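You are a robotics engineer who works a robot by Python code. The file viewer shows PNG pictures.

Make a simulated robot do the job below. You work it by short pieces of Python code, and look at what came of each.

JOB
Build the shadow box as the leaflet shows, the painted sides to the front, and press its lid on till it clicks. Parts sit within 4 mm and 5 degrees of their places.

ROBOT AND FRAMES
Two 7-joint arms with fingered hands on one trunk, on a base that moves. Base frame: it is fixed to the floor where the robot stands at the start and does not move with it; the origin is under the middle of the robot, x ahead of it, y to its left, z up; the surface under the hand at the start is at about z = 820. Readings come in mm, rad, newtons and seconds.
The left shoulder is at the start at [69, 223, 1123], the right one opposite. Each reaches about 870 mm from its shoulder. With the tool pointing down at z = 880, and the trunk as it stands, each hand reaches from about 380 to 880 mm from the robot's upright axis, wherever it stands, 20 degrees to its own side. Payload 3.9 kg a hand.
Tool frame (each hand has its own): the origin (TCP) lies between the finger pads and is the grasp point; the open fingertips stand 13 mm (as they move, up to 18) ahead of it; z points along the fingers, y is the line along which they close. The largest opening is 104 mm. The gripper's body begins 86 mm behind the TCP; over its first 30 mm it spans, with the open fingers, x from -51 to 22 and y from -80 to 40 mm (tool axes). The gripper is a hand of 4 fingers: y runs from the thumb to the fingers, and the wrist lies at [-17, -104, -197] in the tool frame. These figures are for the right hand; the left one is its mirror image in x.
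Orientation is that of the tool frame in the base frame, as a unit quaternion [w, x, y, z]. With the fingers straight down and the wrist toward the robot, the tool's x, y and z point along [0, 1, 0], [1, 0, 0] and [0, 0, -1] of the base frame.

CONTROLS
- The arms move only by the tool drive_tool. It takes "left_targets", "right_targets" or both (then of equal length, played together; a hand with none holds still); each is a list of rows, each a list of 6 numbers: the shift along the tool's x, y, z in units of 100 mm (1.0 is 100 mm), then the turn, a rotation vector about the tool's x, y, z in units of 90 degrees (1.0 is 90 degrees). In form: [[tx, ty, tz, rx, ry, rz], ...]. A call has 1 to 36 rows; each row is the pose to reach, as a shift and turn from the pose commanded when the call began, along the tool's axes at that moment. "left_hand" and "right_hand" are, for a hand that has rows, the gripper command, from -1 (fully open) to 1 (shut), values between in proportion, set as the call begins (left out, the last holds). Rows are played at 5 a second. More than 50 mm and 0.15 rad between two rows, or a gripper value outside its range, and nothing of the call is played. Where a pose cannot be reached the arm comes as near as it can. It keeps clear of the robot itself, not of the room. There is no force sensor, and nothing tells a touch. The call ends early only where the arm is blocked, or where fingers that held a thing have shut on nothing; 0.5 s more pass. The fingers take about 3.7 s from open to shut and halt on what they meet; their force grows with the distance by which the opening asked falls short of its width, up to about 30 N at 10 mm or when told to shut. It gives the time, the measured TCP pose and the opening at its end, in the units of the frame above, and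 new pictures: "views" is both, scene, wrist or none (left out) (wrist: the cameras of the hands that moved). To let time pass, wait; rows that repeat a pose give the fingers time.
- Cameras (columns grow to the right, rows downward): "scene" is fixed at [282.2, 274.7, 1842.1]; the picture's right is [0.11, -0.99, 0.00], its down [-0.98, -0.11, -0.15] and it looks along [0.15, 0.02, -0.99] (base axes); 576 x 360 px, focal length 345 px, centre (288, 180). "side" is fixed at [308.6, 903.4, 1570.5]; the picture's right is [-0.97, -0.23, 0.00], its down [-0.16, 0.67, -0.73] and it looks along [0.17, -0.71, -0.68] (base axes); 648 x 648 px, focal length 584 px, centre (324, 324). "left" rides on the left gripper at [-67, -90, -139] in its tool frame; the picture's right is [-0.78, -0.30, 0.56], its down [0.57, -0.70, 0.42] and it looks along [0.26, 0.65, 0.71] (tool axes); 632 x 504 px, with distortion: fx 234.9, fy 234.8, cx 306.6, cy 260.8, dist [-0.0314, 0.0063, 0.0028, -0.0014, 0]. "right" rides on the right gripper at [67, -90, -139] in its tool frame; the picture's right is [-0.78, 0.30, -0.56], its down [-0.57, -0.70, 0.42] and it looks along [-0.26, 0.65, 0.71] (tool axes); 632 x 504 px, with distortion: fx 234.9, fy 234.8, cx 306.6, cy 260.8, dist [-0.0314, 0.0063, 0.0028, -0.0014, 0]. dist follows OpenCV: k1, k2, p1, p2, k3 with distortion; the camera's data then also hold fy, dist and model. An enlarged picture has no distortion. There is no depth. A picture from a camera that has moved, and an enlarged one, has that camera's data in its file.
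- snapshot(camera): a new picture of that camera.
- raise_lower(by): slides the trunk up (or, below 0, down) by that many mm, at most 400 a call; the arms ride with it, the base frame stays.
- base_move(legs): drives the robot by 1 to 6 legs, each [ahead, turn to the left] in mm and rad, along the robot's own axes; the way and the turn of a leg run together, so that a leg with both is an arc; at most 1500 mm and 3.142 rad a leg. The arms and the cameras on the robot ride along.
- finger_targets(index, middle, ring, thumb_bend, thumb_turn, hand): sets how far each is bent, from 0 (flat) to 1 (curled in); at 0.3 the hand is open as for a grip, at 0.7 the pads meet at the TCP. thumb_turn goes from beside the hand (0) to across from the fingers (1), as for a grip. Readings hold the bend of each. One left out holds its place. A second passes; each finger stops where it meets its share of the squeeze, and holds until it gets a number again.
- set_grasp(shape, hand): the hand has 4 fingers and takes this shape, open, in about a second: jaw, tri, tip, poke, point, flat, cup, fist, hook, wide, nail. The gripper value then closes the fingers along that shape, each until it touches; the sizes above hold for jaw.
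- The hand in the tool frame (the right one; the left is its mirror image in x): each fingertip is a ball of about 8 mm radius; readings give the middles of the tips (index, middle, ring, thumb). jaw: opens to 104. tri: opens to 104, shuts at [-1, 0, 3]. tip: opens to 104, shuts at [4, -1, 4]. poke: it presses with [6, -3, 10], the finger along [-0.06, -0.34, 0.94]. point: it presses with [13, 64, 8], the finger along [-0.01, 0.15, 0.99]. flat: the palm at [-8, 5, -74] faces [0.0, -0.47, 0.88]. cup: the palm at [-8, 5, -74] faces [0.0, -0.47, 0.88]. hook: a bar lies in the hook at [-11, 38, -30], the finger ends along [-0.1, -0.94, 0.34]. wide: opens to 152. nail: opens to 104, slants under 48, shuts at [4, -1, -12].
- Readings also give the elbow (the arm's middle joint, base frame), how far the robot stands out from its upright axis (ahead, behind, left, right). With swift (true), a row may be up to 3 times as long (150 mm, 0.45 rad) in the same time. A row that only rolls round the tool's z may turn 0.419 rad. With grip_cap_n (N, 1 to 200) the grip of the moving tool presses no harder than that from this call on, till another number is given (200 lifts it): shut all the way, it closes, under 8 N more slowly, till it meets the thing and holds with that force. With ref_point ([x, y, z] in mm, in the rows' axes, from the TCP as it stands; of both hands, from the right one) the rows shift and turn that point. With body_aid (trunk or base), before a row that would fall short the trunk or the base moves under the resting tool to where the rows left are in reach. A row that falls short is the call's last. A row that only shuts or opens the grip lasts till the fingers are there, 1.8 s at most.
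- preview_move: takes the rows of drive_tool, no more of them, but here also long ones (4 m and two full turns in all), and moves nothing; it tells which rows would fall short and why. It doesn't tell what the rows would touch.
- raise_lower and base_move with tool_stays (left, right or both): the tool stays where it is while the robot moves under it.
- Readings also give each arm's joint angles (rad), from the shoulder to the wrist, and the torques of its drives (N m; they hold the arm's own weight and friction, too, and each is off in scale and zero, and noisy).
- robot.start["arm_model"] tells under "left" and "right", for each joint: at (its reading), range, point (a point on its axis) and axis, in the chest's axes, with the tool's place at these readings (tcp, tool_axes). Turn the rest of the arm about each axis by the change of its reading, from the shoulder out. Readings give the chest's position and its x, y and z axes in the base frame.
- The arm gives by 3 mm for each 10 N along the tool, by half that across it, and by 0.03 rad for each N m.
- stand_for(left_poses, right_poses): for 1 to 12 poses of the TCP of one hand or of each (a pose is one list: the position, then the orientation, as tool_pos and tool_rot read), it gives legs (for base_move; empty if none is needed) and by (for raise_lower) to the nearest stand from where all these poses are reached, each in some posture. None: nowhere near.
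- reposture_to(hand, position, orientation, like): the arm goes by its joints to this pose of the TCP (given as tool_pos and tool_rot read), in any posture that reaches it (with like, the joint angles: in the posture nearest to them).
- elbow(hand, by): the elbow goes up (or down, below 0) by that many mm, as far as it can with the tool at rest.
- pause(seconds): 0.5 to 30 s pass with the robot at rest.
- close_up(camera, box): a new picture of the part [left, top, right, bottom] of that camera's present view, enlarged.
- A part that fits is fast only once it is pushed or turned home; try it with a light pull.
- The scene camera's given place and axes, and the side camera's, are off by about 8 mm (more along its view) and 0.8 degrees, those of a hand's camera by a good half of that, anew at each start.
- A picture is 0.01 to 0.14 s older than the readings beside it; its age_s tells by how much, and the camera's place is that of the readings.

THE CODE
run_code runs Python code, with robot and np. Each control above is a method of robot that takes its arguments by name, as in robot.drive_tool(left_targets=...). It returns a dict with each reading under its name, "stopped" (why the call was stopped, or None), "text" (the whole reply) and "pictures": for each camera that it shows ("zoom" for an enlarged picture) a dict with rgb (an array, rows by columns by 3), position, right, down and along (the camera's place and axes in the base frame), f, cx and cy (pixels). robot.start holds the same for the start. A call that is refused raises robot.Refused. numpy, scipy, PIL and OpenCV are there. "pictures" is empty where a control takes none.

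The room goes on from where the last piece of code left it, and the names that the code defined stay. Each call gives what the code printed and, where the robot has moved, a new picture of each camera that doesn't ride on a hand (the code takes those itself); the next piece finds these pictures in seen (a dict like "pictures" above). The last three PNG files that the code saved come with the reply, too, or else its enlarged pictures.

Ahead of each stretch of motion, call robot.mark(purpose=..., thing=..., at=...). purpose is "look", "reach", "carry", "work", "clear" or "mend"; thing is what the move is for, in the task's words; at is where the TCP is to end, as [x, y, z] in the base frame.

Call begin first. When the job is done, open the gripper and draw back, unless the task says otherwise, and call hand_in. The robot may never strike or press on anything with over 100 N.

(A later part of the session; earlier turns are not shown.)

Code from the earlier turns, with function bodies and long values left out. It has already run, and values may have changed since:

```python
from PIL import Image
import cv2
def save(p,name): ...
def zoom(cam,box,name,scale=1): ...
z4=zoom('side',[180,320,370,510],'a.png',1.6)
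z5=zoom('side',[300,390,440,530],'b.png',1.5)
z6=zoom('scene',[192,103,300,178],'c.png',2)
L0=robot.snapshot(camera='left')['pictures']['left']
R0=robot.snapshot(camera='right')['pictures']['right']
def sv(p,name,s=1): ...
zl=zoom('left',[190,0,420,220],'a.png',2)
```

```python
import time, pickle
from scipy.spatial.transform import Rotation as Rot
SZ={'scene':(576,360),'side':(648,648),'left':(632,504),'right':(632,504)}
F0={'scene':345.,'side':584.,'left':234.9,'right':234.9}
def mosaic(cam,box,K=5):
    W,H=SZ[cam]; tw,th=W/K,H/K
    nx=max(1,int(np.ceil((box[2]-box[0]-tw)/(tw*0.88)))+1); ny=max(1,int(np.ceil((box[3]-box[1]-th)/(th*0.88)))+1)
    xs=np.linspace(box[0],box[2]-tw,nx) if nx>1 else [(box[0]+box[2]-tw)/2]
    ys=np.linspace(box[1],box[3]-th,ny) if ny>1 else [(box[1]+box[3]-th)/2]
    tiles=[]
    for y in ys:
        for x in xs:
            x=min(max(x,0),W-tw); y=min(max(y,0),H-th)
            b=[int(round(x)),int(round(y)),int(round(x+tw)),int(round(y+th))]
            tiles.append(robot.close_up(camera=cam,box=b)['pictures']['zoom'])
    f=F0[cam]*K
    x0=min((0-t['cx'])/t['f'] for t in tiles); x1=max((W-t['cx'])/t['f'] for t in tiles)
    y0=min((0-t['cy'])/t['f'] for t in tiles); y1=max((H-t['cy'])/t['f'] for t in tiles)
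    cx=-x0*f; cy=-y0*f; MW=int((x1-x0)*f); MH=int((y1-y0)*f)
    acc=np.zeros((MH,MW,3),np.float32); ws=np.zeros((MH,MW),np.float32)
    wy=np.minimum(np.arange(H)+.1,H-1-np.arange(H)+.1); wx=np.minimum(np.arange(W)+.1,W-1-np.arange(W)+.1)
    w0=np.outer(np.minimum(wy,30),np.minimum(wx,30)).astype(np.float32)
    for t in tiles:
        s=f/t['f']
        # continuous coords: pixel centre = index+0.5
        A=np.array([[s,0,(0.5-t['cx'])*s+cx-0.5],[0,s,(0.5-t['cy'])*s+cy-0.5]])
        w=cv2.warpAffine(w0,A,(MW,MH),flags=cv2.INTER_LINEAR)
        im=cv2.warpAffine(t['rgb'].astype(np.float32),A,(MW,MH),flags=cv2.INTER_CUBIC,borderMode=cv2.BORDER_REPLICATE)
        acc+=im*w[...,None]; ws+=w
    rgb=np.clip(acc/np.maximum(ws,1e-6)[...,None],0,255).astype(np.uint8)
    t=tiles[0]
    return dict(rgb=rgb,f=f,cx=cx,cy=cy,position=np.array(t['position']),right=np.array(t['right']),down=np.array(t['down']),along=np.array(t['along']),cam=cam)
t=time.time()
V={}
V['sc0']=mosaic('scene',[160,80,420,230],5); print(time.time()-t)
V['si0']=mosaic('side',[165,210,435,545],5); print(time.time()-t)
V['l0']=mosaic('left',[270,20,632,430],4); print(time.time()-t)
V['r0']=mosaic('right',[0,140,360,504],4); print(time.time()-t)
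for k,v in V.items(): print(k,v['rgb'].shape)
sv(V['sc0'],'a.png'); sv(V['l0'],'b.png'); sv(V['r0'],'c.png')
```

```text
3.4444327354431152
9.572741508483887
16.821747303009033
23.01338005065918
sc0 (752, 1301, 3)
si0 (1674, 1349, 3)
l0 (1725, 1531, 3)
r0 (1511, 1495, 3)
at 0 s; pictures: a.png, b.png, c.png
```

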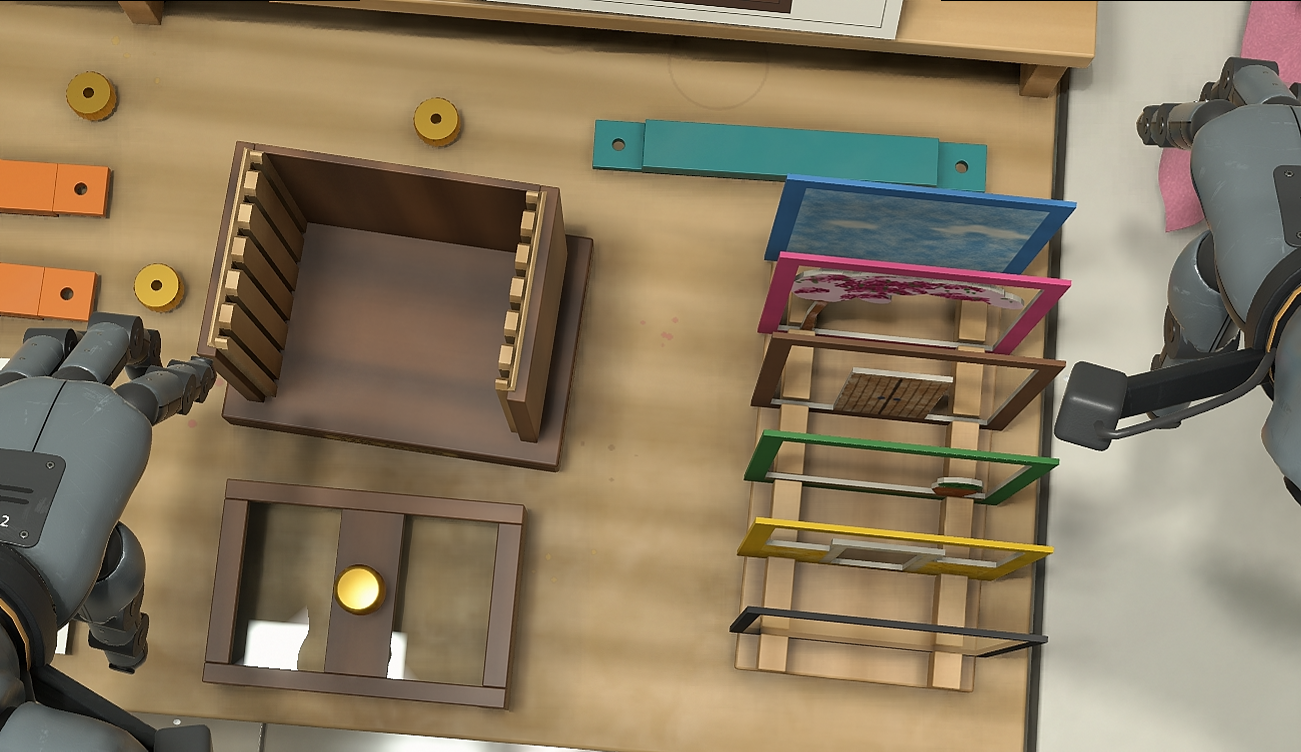

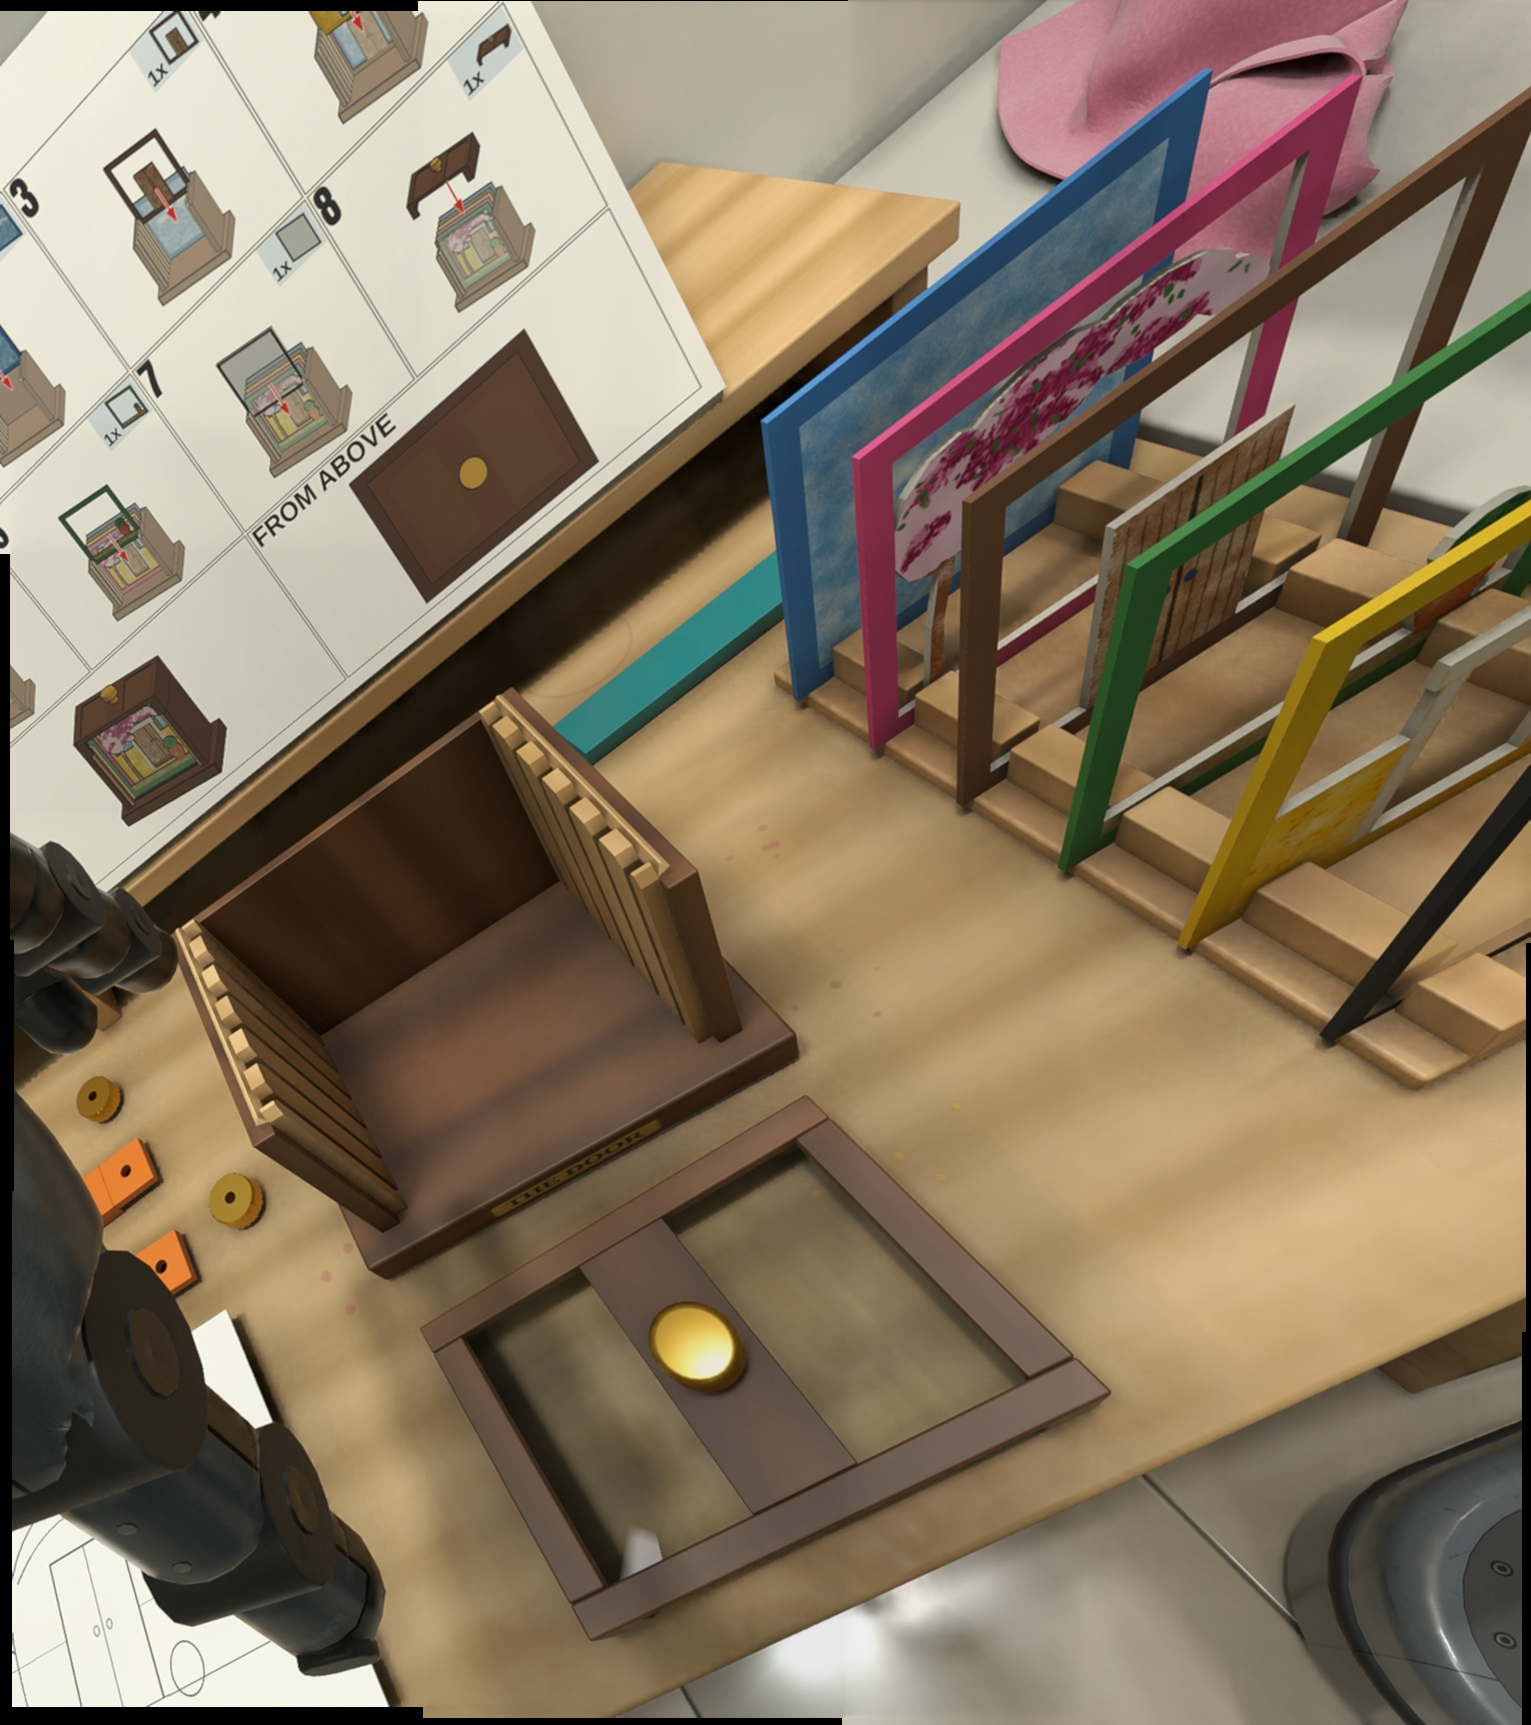

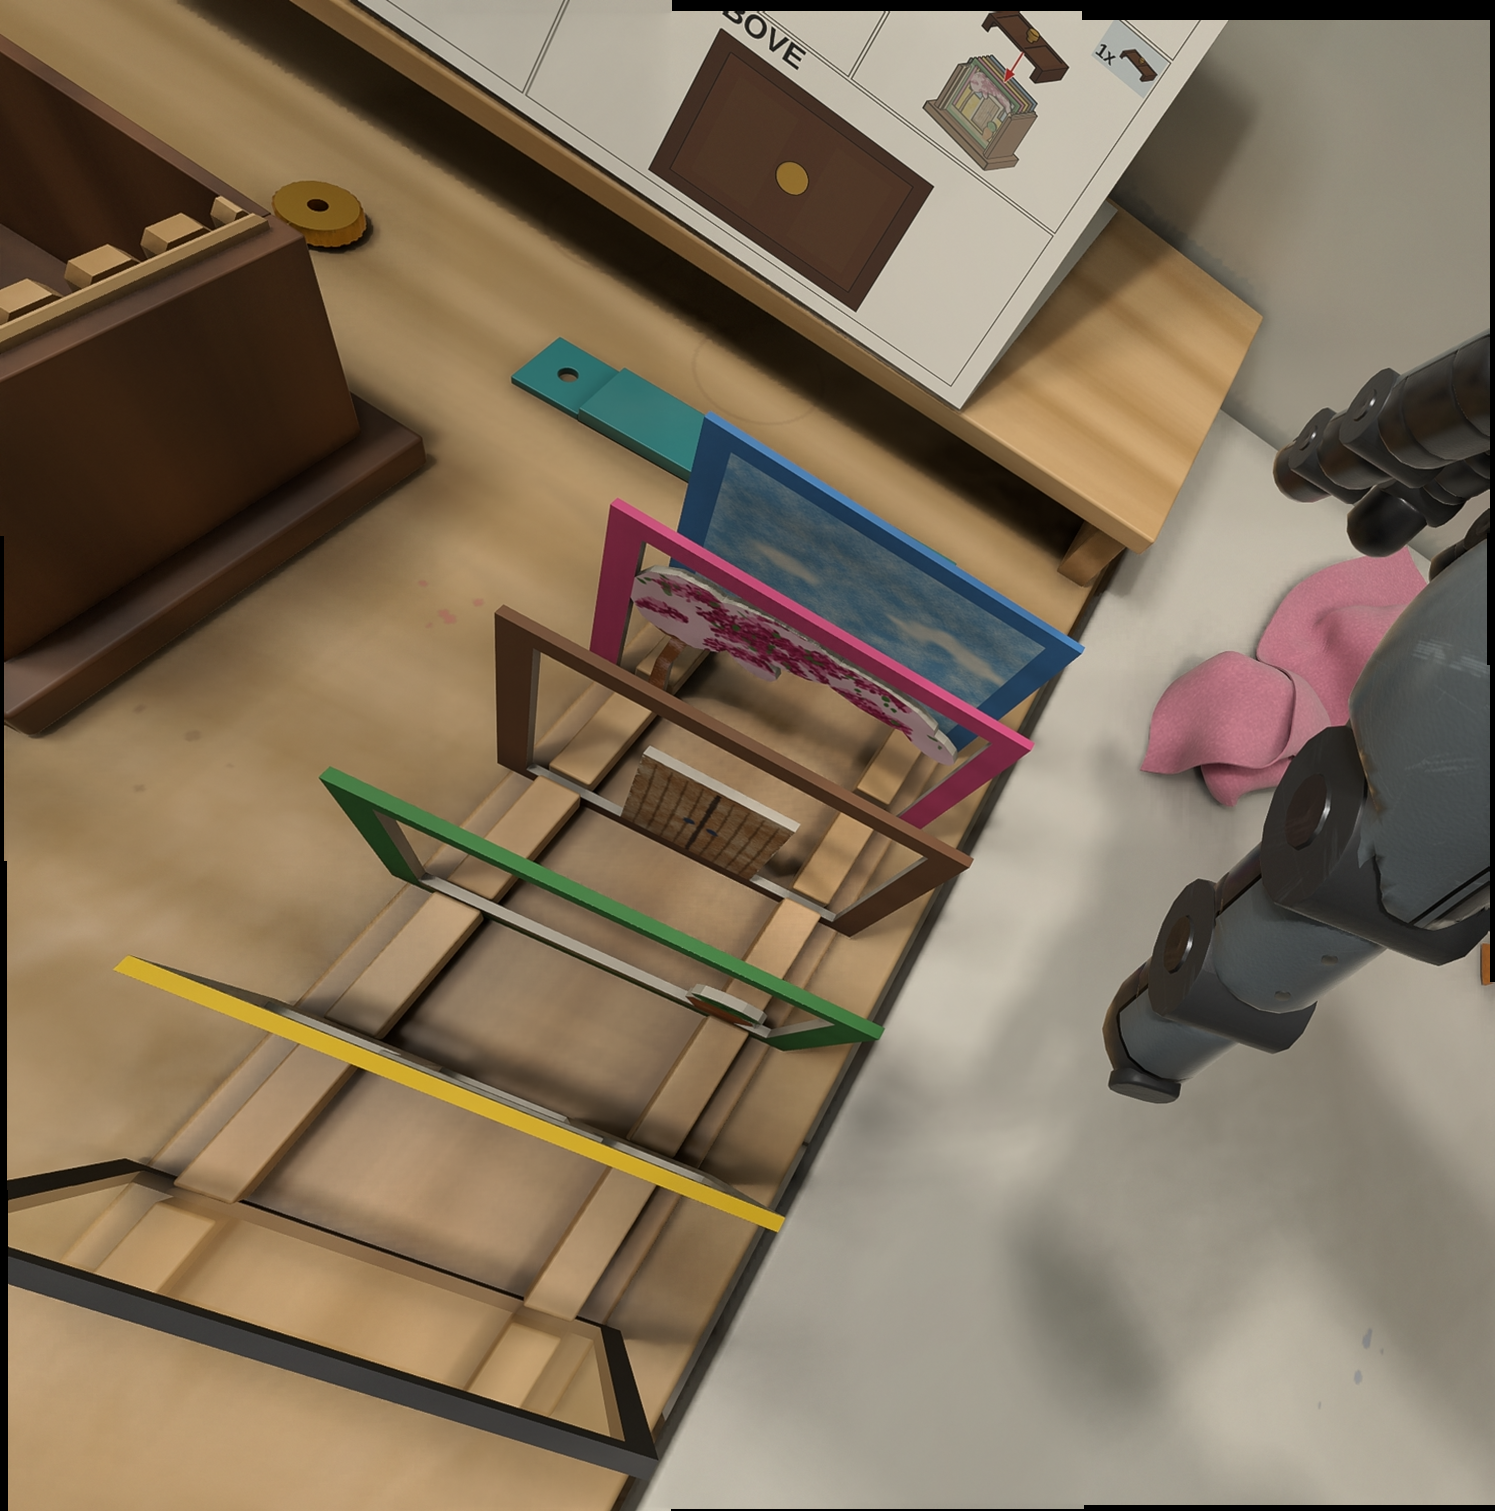

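```python
sv(V['si0'],'a.png')
def crop(v,box,name,s=2):
    im=Image.fromarray(v['rgb'] if isinstance(v,dict) else v).crop(box); im=im.resize((int(im.width*s),int(im.height*s)),Image.BICUBIC); im.save(name)
crop(V['sc0'],(100,60,700,740),'b.png',2)
crop(V['sc0'],(580,60,1180,740),'c.png',2)
```

```text
at 0 s; pictures: a.png, b.png, c.png
```

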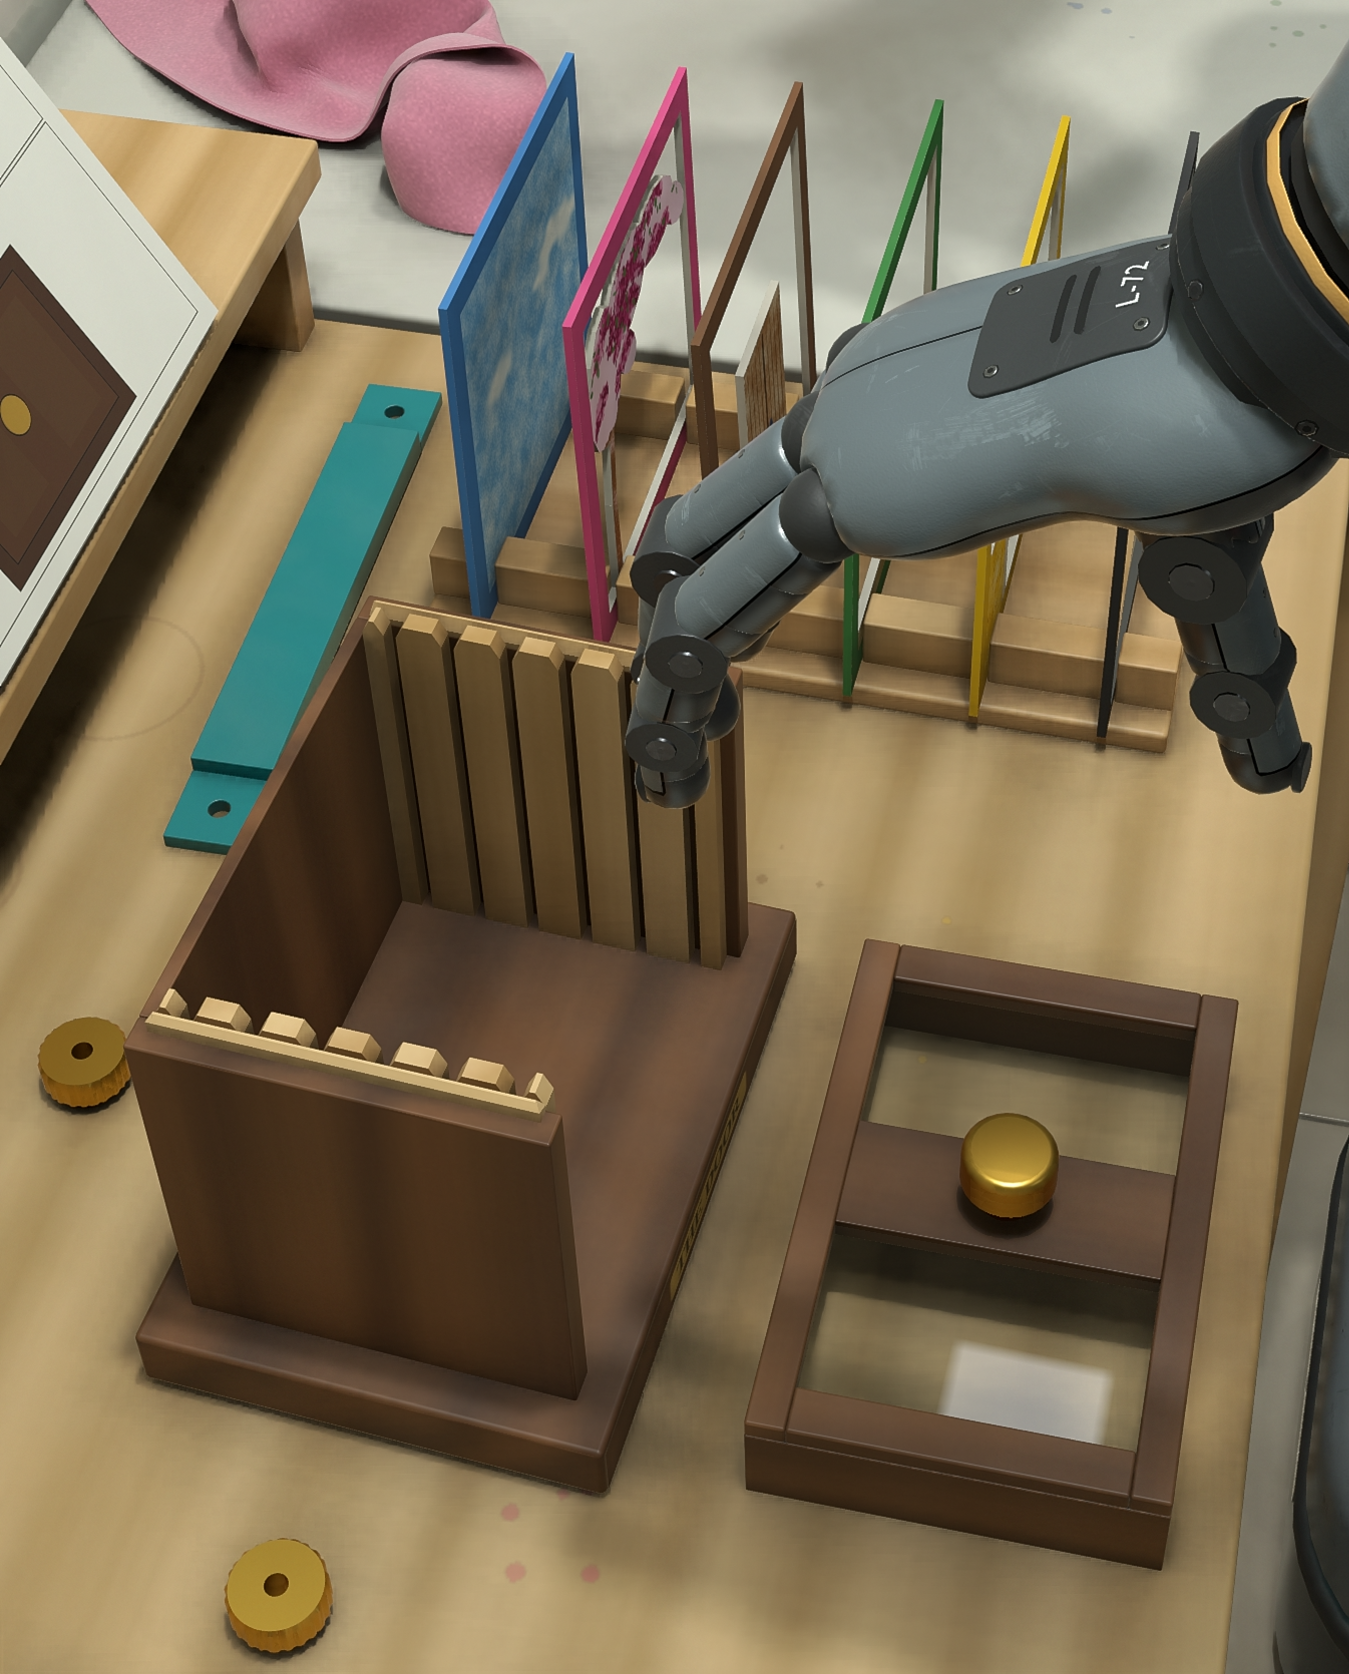

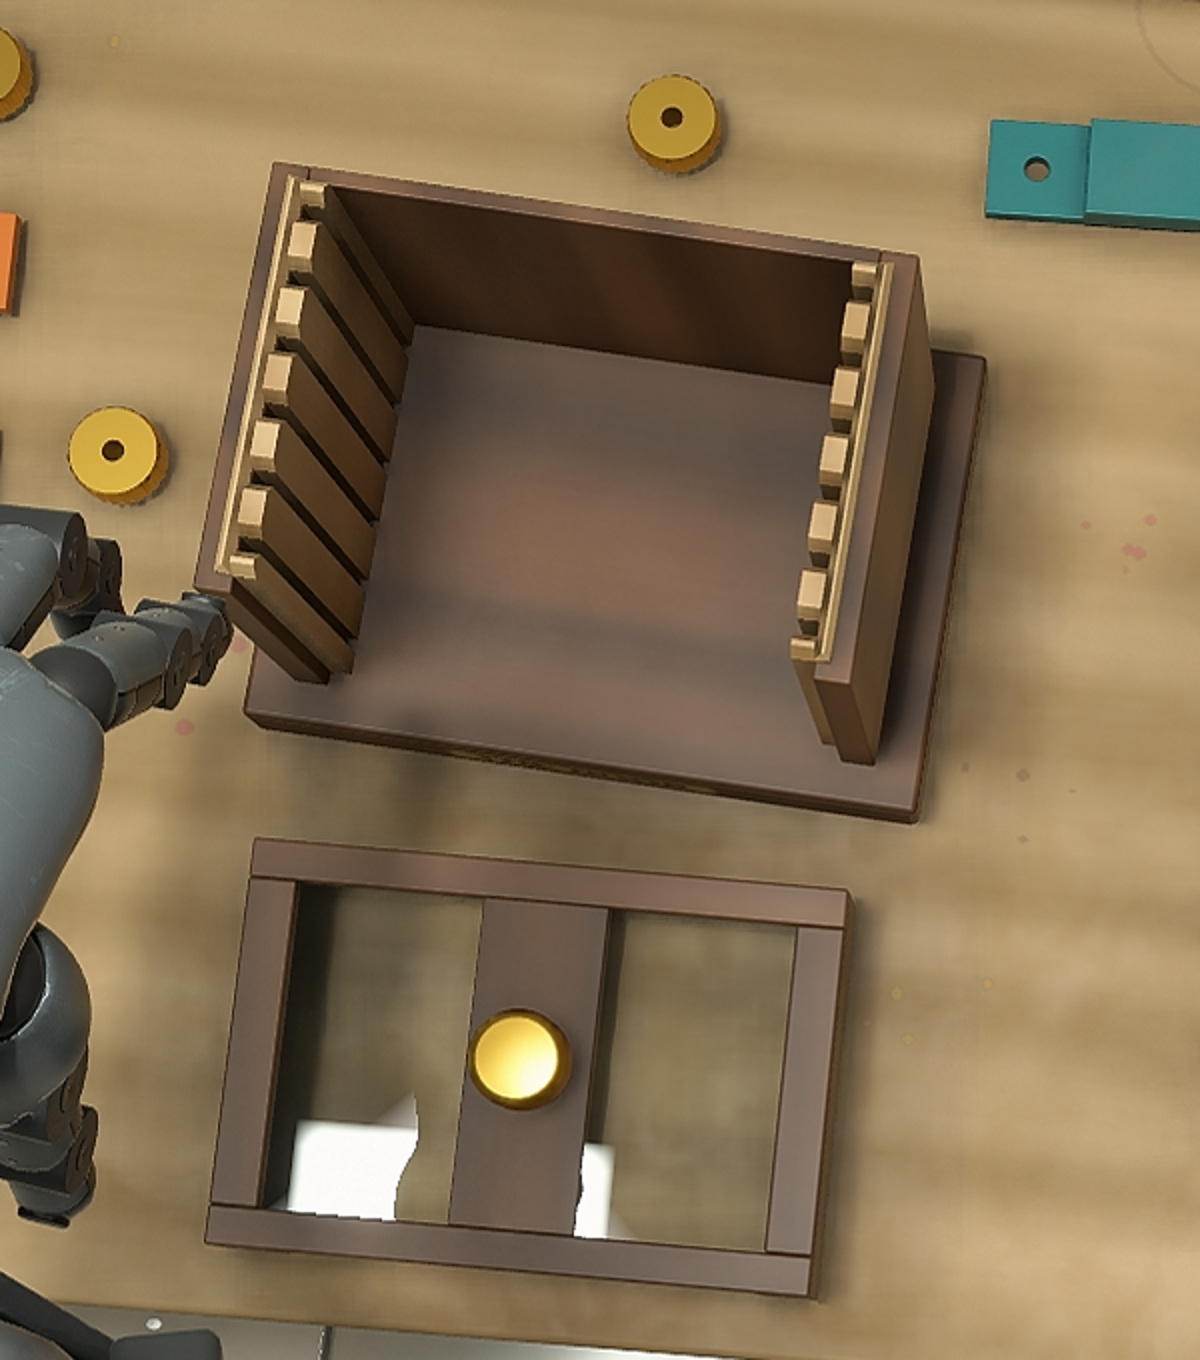

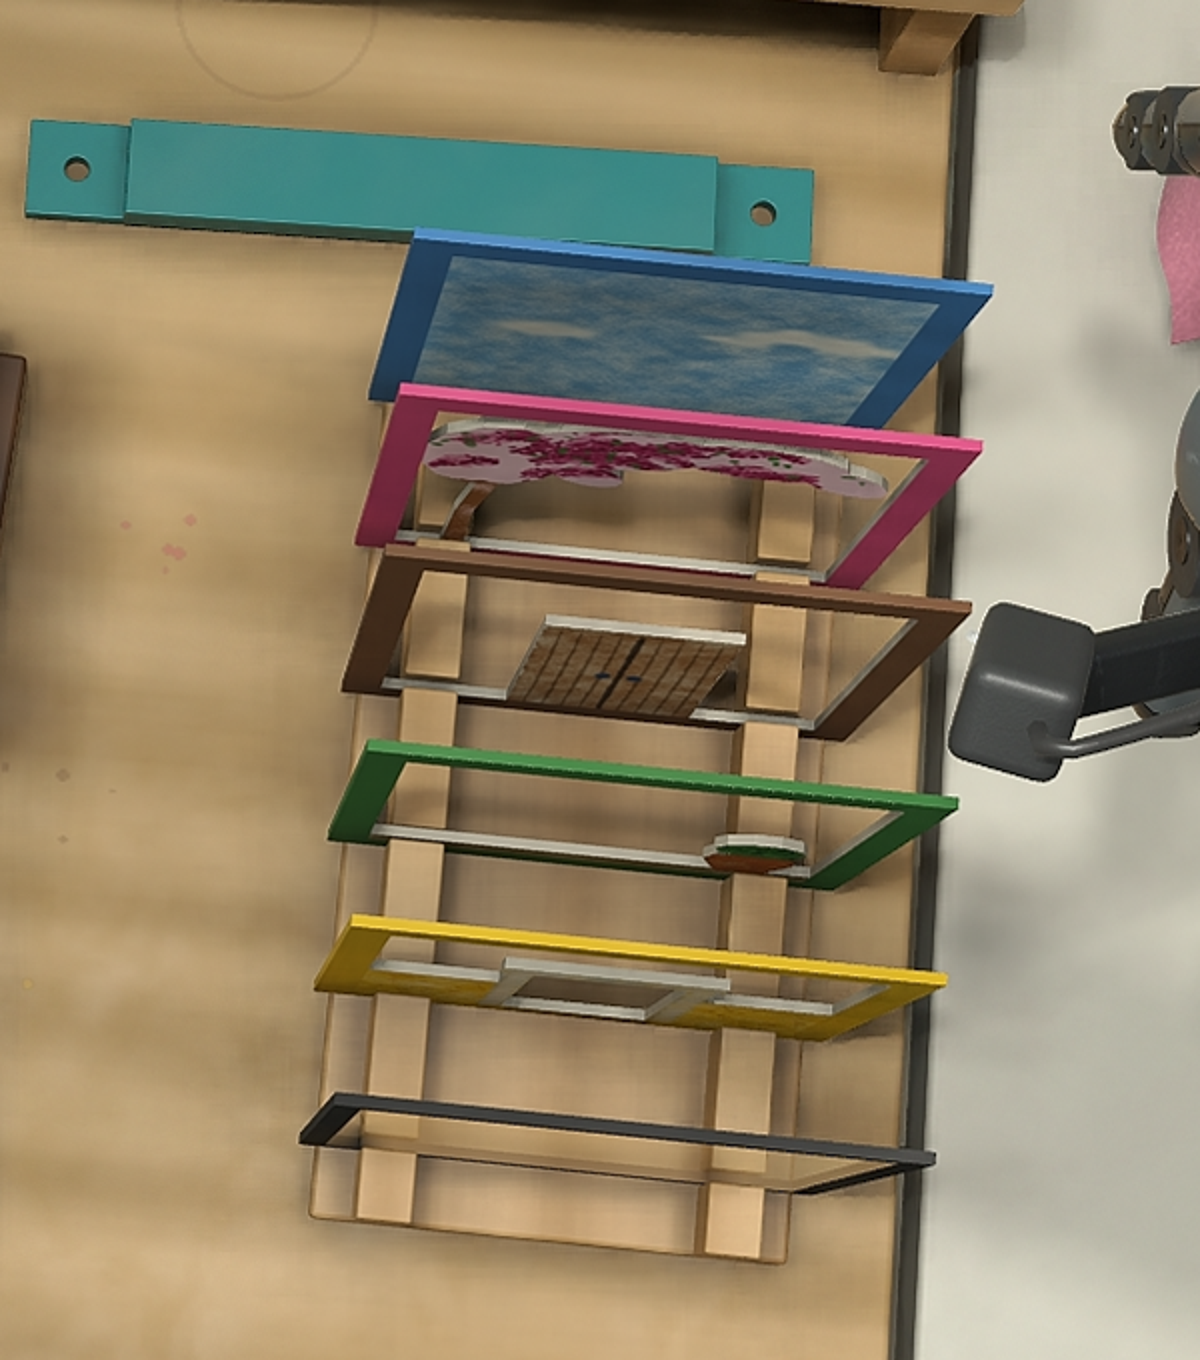

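```python
from scipy.optimize import least_squares
b_=lambda u,v:(100+u/2,60+v/2); c_=lambda u,v:(580+u/2,60+v/2)
OBS={
'sc0':dict(blueL=c_(415,234),blueR=c_(993,290),pinkL=c_(401,389),pinkR=c_(982,446),brownL=c_(386,550),brownR=c_(970,608),greenL=c_(368,745),greenR=c_(958,804),yellowL=c_(352,920),yellowR=c_(947,980),paneL=c_(337,1099),paneR=c_(935,1159),
 bxBL=b_(274,162),bxBR=b_(918,256),bxFL=b_(194,584),bxFR=b_(851,684),baFL=b_(244,711),baFR=b_(914,810),baBR=b_(985,357),
 liBL=b_(254,838),liBR=b_(849,889),liFL=b_(205,1243),liFR=b_(810,1295),nutA=b_(672,118),nutB=b_(113,450),nutC=(88,93),tealL=c_(77,168),tealR=c_(763,213),or1=(81,189),or2=(67,294),
 st1=b_(1022,775),st2=b_(1023,839),st3=b_(184,727),st4=b_(988,984),
 blueLB=c_(369,399),pinkLB=c_(356,544),brownLB=c_(342,691),greenLB=c_(328,838),yellowLB=c_(314,989),paneLB=c_(299,1142)),
'si0':dict(blueL=(444.5,309),blueR=(570.5,54),pinkL=(568.5,326),pinkR=(682.5,68.5),brownL=(698,346),brownR=(799,83),greenR=(939,100.5),yellowR=(1065.5,116.5),paneR=(1195,133),
 bxBL=(126,1046),bxFL=(551,1144),baFL=(603,1455),baFR=(795,912),liBL=(746,1424),liFL=(1172,1504),liBR=(866,939),liFR=(1238,1000),nutA=(82,1050),nutB=(276,1584),tealL=(219,808),tealR=(394,411),
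 st1=(762,879),st2=(819,884),st3=(515,1572),st4=(947,920),lfC=(15,414),lfBR=(136,397),lfTR=(10,245),lfBL=(25,591),greenLB=(852,696),yellowLB=(979,717),paneLB=(1107,737)),
'l0':dict(blueL=(766,421),blueR=(1208,70),pinkL=(858,459),pinkR=(1358,76),brownL=(968,503),greenL=(1133,567),yellowL=(1320,641),bxBR=(513,688),bxFR=(695,874),bxFL=(252,1143),baFL=(370,1269),baFR=(797,1037),
 liBL=(421,1330),liBR=(807,1096),liFR=(1110,1391),liFL=(591,1640),nutB=(230,1197),nutC=(92,1096),or1=(126,1170),or2=(161,1266),st1=(836,985),st2=(878,1014),st3=(326,1276),st4=(956,1106),lfC=(473,472),lfBR=(598,461),lfTR=(525,329),lfBL=(427,603),lfTL=(349,485),
 blueLB=(801,702),pinkLB=(877,750),brownLB=(964,807),greenLB=(1067,873),yellowLB=(1188,950),paneLB=(1331,1041)),
'r0':dict(blueL=(708,415),blueR=(1082,652),pinkL=(615,502),pinkR=(1031,746),brownL=(499,609),brownR=(971,863),greenL=(325,772),greenR=(882,1033),yellowL=(120,961),yellowR=(782,1224),paneR=(654,1467),bxBR=(302,237),baBR=(423,438),nutA=(318,205),tealL=(568,374),st1=(193,736),st2=(139,788),lfC=(792,178),lfBR=(857,312),lfTR=(934,187),lfBL=(649,169),lfTL=(721,29),brownLB=(498,762))}
CAMS=['scene','side','left','right']
CAL={c:np.zeros(6) for c in CAMS}
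def camRT(v,cal=None):
    d=(cal or CAL)[v['cam']]
    if 'R0' not in v:
        R=np.array([v['right'],v['down'],v['along']]).T
        U,_,Vt=np.linalg.svd(R); v['R0']=U@Vt
    R=v['R0']
    return R@Rot.from_rotvec(d[3:]).as_matrix(), v['position']+R@d[:3]
def proj(v,P,cal=None):
    R,p=camRT(v,cal); q=(np.asarray(P,float)-p)@R
    return np.stack([v['cx']+v['f']*q[...,0]/q[...,2],v['cy']+v['f']*q[...,1]/q[...,2]],-1)
def ray(v,uv,cal=None):
    R,p=camRT(v,cal); d=R@np.array([(uv[0]-v['cx'])/v['f'],(uv[1]-v['cy'])/v['f'],1]); return p,d/np.linalg.norm(d)
def tri(lst):
    A=np.zeros((3,3));b=np.zeros(3)
    for v,uv in lst:
        p,d=ray(v,uv); M=np.eye(3)-np.outer(d,d); A+=M; b+=M@p
    return np.linalg.solve(A,b)
def onz(v,uv,z):
    p,d=ray(v,uv); return p+d*(z-p[2])/d[2]
names=sorted({n for o in OBS.values() for n in o if sum(n in q for q in OBS.values())>=2})
P0=np.array([tri([(V[k],o[n]) for k,o in OBS.items() if n in o]) for n in names])
ix={n:i for i,n in enumerate(names)}
level=[['st1','st2','st3','st4'],['nutA','nutB','nutC'],['liBL','liBR','liFL','liFR'],['bxBL','bxBR','bxFL','bxFR'],['tealL','tealR'],[c+s for c in['blue','pink','brown','green','yellow'] for s in 'LR']]
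def res(x):
    cal={c:x[6*i:6*i+6] for i,c in enumerate(CAMS)}; P=x[24:].reshape(-1,3); r=[]
    for k,o in OBS.items():
        ns=[n for n in o if n in ix]
        r.append(((proj(V[k],P[[ix[n] for n in ns]],cal)-np.array([o[n] for n in ns]))/(0.5 if k=='sc0' else 0.9)).ravel())
    for c in CAMS:
        s=1 if c in('scene','side') else 0.55
        r.append(cal[c][:3]/(np.array([5,5,8])*s)); r.append(cal[c][3:]/np.radians(0.5*s))
    for g in level:
        z=P[[ix[n] for n in g],2]; r.append((z-z.mean())/0.2)
    return np.concatenate(r)
s=least_squares(res,np.r_[np.zeros(24),P0.ravel()],loss='soft_l1',x_scale='jac')
CAL={c:s.x[6*i:6*i+6] for i,c in enumerate(CAMS)}; PT={n:s.x[24:].reshape(-1,3)[ix[n]] for n in names}
np.set_printoptions(precision=2,suppress=True,linewidth=150)
for c in CAMS: print(c,CAL[c][:3],np.degrees(CAL[c][3:]))
for n in names: print(n,PT[n],[round(float(np.linalg.norm(proj(V[k],PT[n])-o[n])),1) for k,o in OBS.items() if n in o])
```

```text
scene [ 3.91 -3.97  7.2 ] [-0.58  0.72  0.24]
side [ 2.    0.64 -2.71] [-0.68 -0.04  0.25]
left [-0.67  0.46  7.57] [-0.1  -0.1   0.03]
right [  0.8    0.73 -14.83] [ 0.41 -0.03  0.15]
baBR [583.1  320.29 847.24] [0.1, 0.2]
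baFL [452.87 521.97 848.11] [0.7, 0.9, 0.7]
baFR [445.18 325.37 848.44] [0.8, 0.3, 2.7]
blueL [585.57 217.62 984.6 ] [0.4, 0.2, 1.2, 0.2]
blueLB [585.15 217.01 834.88] [0.4, 1.1]
blueR [587.3   69.2  984.47] [0.5, 0.3, 1.3, 1.1]
brownL [502.01 217.18 984.48] [0.2, 1.1, 0.4, 0.4]
brownLB [495.67 216.51 835.39] [0.2, 0.7, 0.8]
brownR [503.59  68.65 984.51] [0.2, 0.3, 0.5]
bxBL [577.74 504.14 970.22] [0.1, 0.2]
bxBR [570.74 334.42 970.27] [1.0, 0.7, 1.0]
bxFL [464.02 508.45 970.3 ] [0.2, 1.6, 2.6]
bxFR [456.69 339.44 970.18] [1.8, 1.5]
greenL [451.76 216.72 984.52] [0.1, 0.2, 0.1]
greenLB [450.72 216.06 835.41] [1.4, 0.4, 0.8]
greenR [453.27  68.05 984.5 ] [0.4, 1.1, 0.2]
lfBL [696.47 318.95 930.42] [1.7, 0.8, 1.6]
lfBR [699.08 221.96 929.63] [0.8, 1.0, 0.6]
lfC [714.84 270.87 959.81] [0.3, 0.2, 0.6]
lfTL [731.15 319.6  988.44] [0.2, 0.2]
lfTR [732.49 222.53 988.7 ] [0.1, 0.5, 0.3]
liBL [414.94 510.91 860.46] [0.1, 0.5, 1.4]
liBR [418.87 340.57 860.5 ] [0.3, 0.4, 0.9]
liFL [299.84 508.08 860.49] [0.5, 0.7, 0.6]
liFR [303.69 338.09 860.5 ] [0.3, 0.8, 0.8]
nutA [648.61 422.35 840.49] [0.5, 1.0, 0.1]
nutB [528.35 573.83 840.43] [0.5, 0.7, 0.1]
nutC [641.06 632.02 840.49] [0.2, 1.1]
or1 [581.77 627.44 839.02] [0.0, 0.0]
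or2 [517.09 625.73 839.15] [0.1, 0.2]
paneLB [361.61 215.64 835.98] [0.3, 1.8, 0.5]
paneR [364.02  67.12 984.15] [0.6, 0.3, 0.3]
pinkL [544.24 217.28 984.53] [0.3, 0.8, 1.0, 0.2]
pinkLB [540.35 216.58 835.42] [0.3, 0.6]
pinkR [545.93  68.99 984.51] [0.4, 0.3, 0.2, 0.9]
st1 [463.43 295.82 825.63] [0.5, 0.4, 0.3, 0.8]
st2 [444.29 293.66 825.68] [0.2, 0.9, 0.4, 0.4]
st3 [470.66 548.84 825.53] [34.2, 1.3, 0.2]
st4 [400.28 299.24 825.66] [0.3, 0.6, 1.1]
tealL [648.13 312.06 832.09] [0.1, 0.3, 0.1]
tealR [657.3  103.88 832.14] [0.1, 0.4]
yellowL [407.2  216.56 984.6 ] [0.3, 0.3, 0.5]
yellowLB [405.95 215.68 835.26] [1.3, 0.9, 0.2]
yellowR [408.56  67.55 984.49] [0.3, 1.5, 0.2]
at 0 s; pictures: none, as the robot has not moved
```

```python
def Rq(q): return Rot.from_quat([q[1],q[2],q[3],q[0]]).as_matrix()
def tips(rd,h): return np.array(rd[h+'_tool_pos'])+np.array(rd[h+'_fingertips'])@Rq(rd[h+'_tool_rot']).T
S0=robot.start
V['si0r']=mosaic('side',[262,30,392,160],5)
V['sc0r']=mosaic('scene',[365,85,480,200],5)
V['sc0l']=mosaic('scene',[110,135,225,260],5)
def overlay(v,P,rad=8,col=(0,255,0),box=None,s=2,im=None,lines=None):
    if box is None:
        uv=proj(v,P); box=(int(uv[:,0].min()-90),int(uv[:,1].min()-90),int(uv[:,0].max()+90),int(uv[:,1].max()+90))
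    im=Image.fromarray(v['rgb']).crop(box); im=np.array(im.resize((int(im.width*s),int(im.height*s)),Image.BICUBIC))
    im=(255*(im/255.)**0.7).astype(np.uint8)
    R,p=camRT(v)
    f=lambda q:tuple(int(round(a*16)) for a in ((proj(v,q)-box[:2])*s-0.5))
    for q in P:
        r=rad*v['f']/((q-p)@R[:,2])*s
        cv2.circle(im,f(q),int(r*16),col,1,cv2.LINE_AA,4)
    for a,b in (lines or []): cv2.line(im,f(a),f(b),col,1,cv2.LINE_AA,4)
    return im
def hcat(ims):
    H=max(i.shape[0] for i in ims); return np.hstack([np.pad(i,((0,H-i.shape[0]),(0,4),(0,0))) for i in ims])
def vcat(ims):
    W=max(i.shape[1] for i in ims); return np.vstack([np.pad(i,((0,4),(0,W-i.shape[1]),(0,0))) for i in ims])
tl,tr=tips(S0,'left'),tips(S0,'right')
sv(vcat([overlay(V['si0'],tl,s=1.6),overlay(V['si0r'],tr,box=(0,150,648,648))]),'a.png')
sv(hcat([overlay(V['sc0l'],tl),overlay(V['sc0r'],tr)]),'b.png')
sv(hcat([overlay(V['l0'],tl,s=1.2),overlay(V['r0'],tr,s=1.2)]),'c.png')
```

```text
at 0 s; pictures: a.png, b.png, c.png
```

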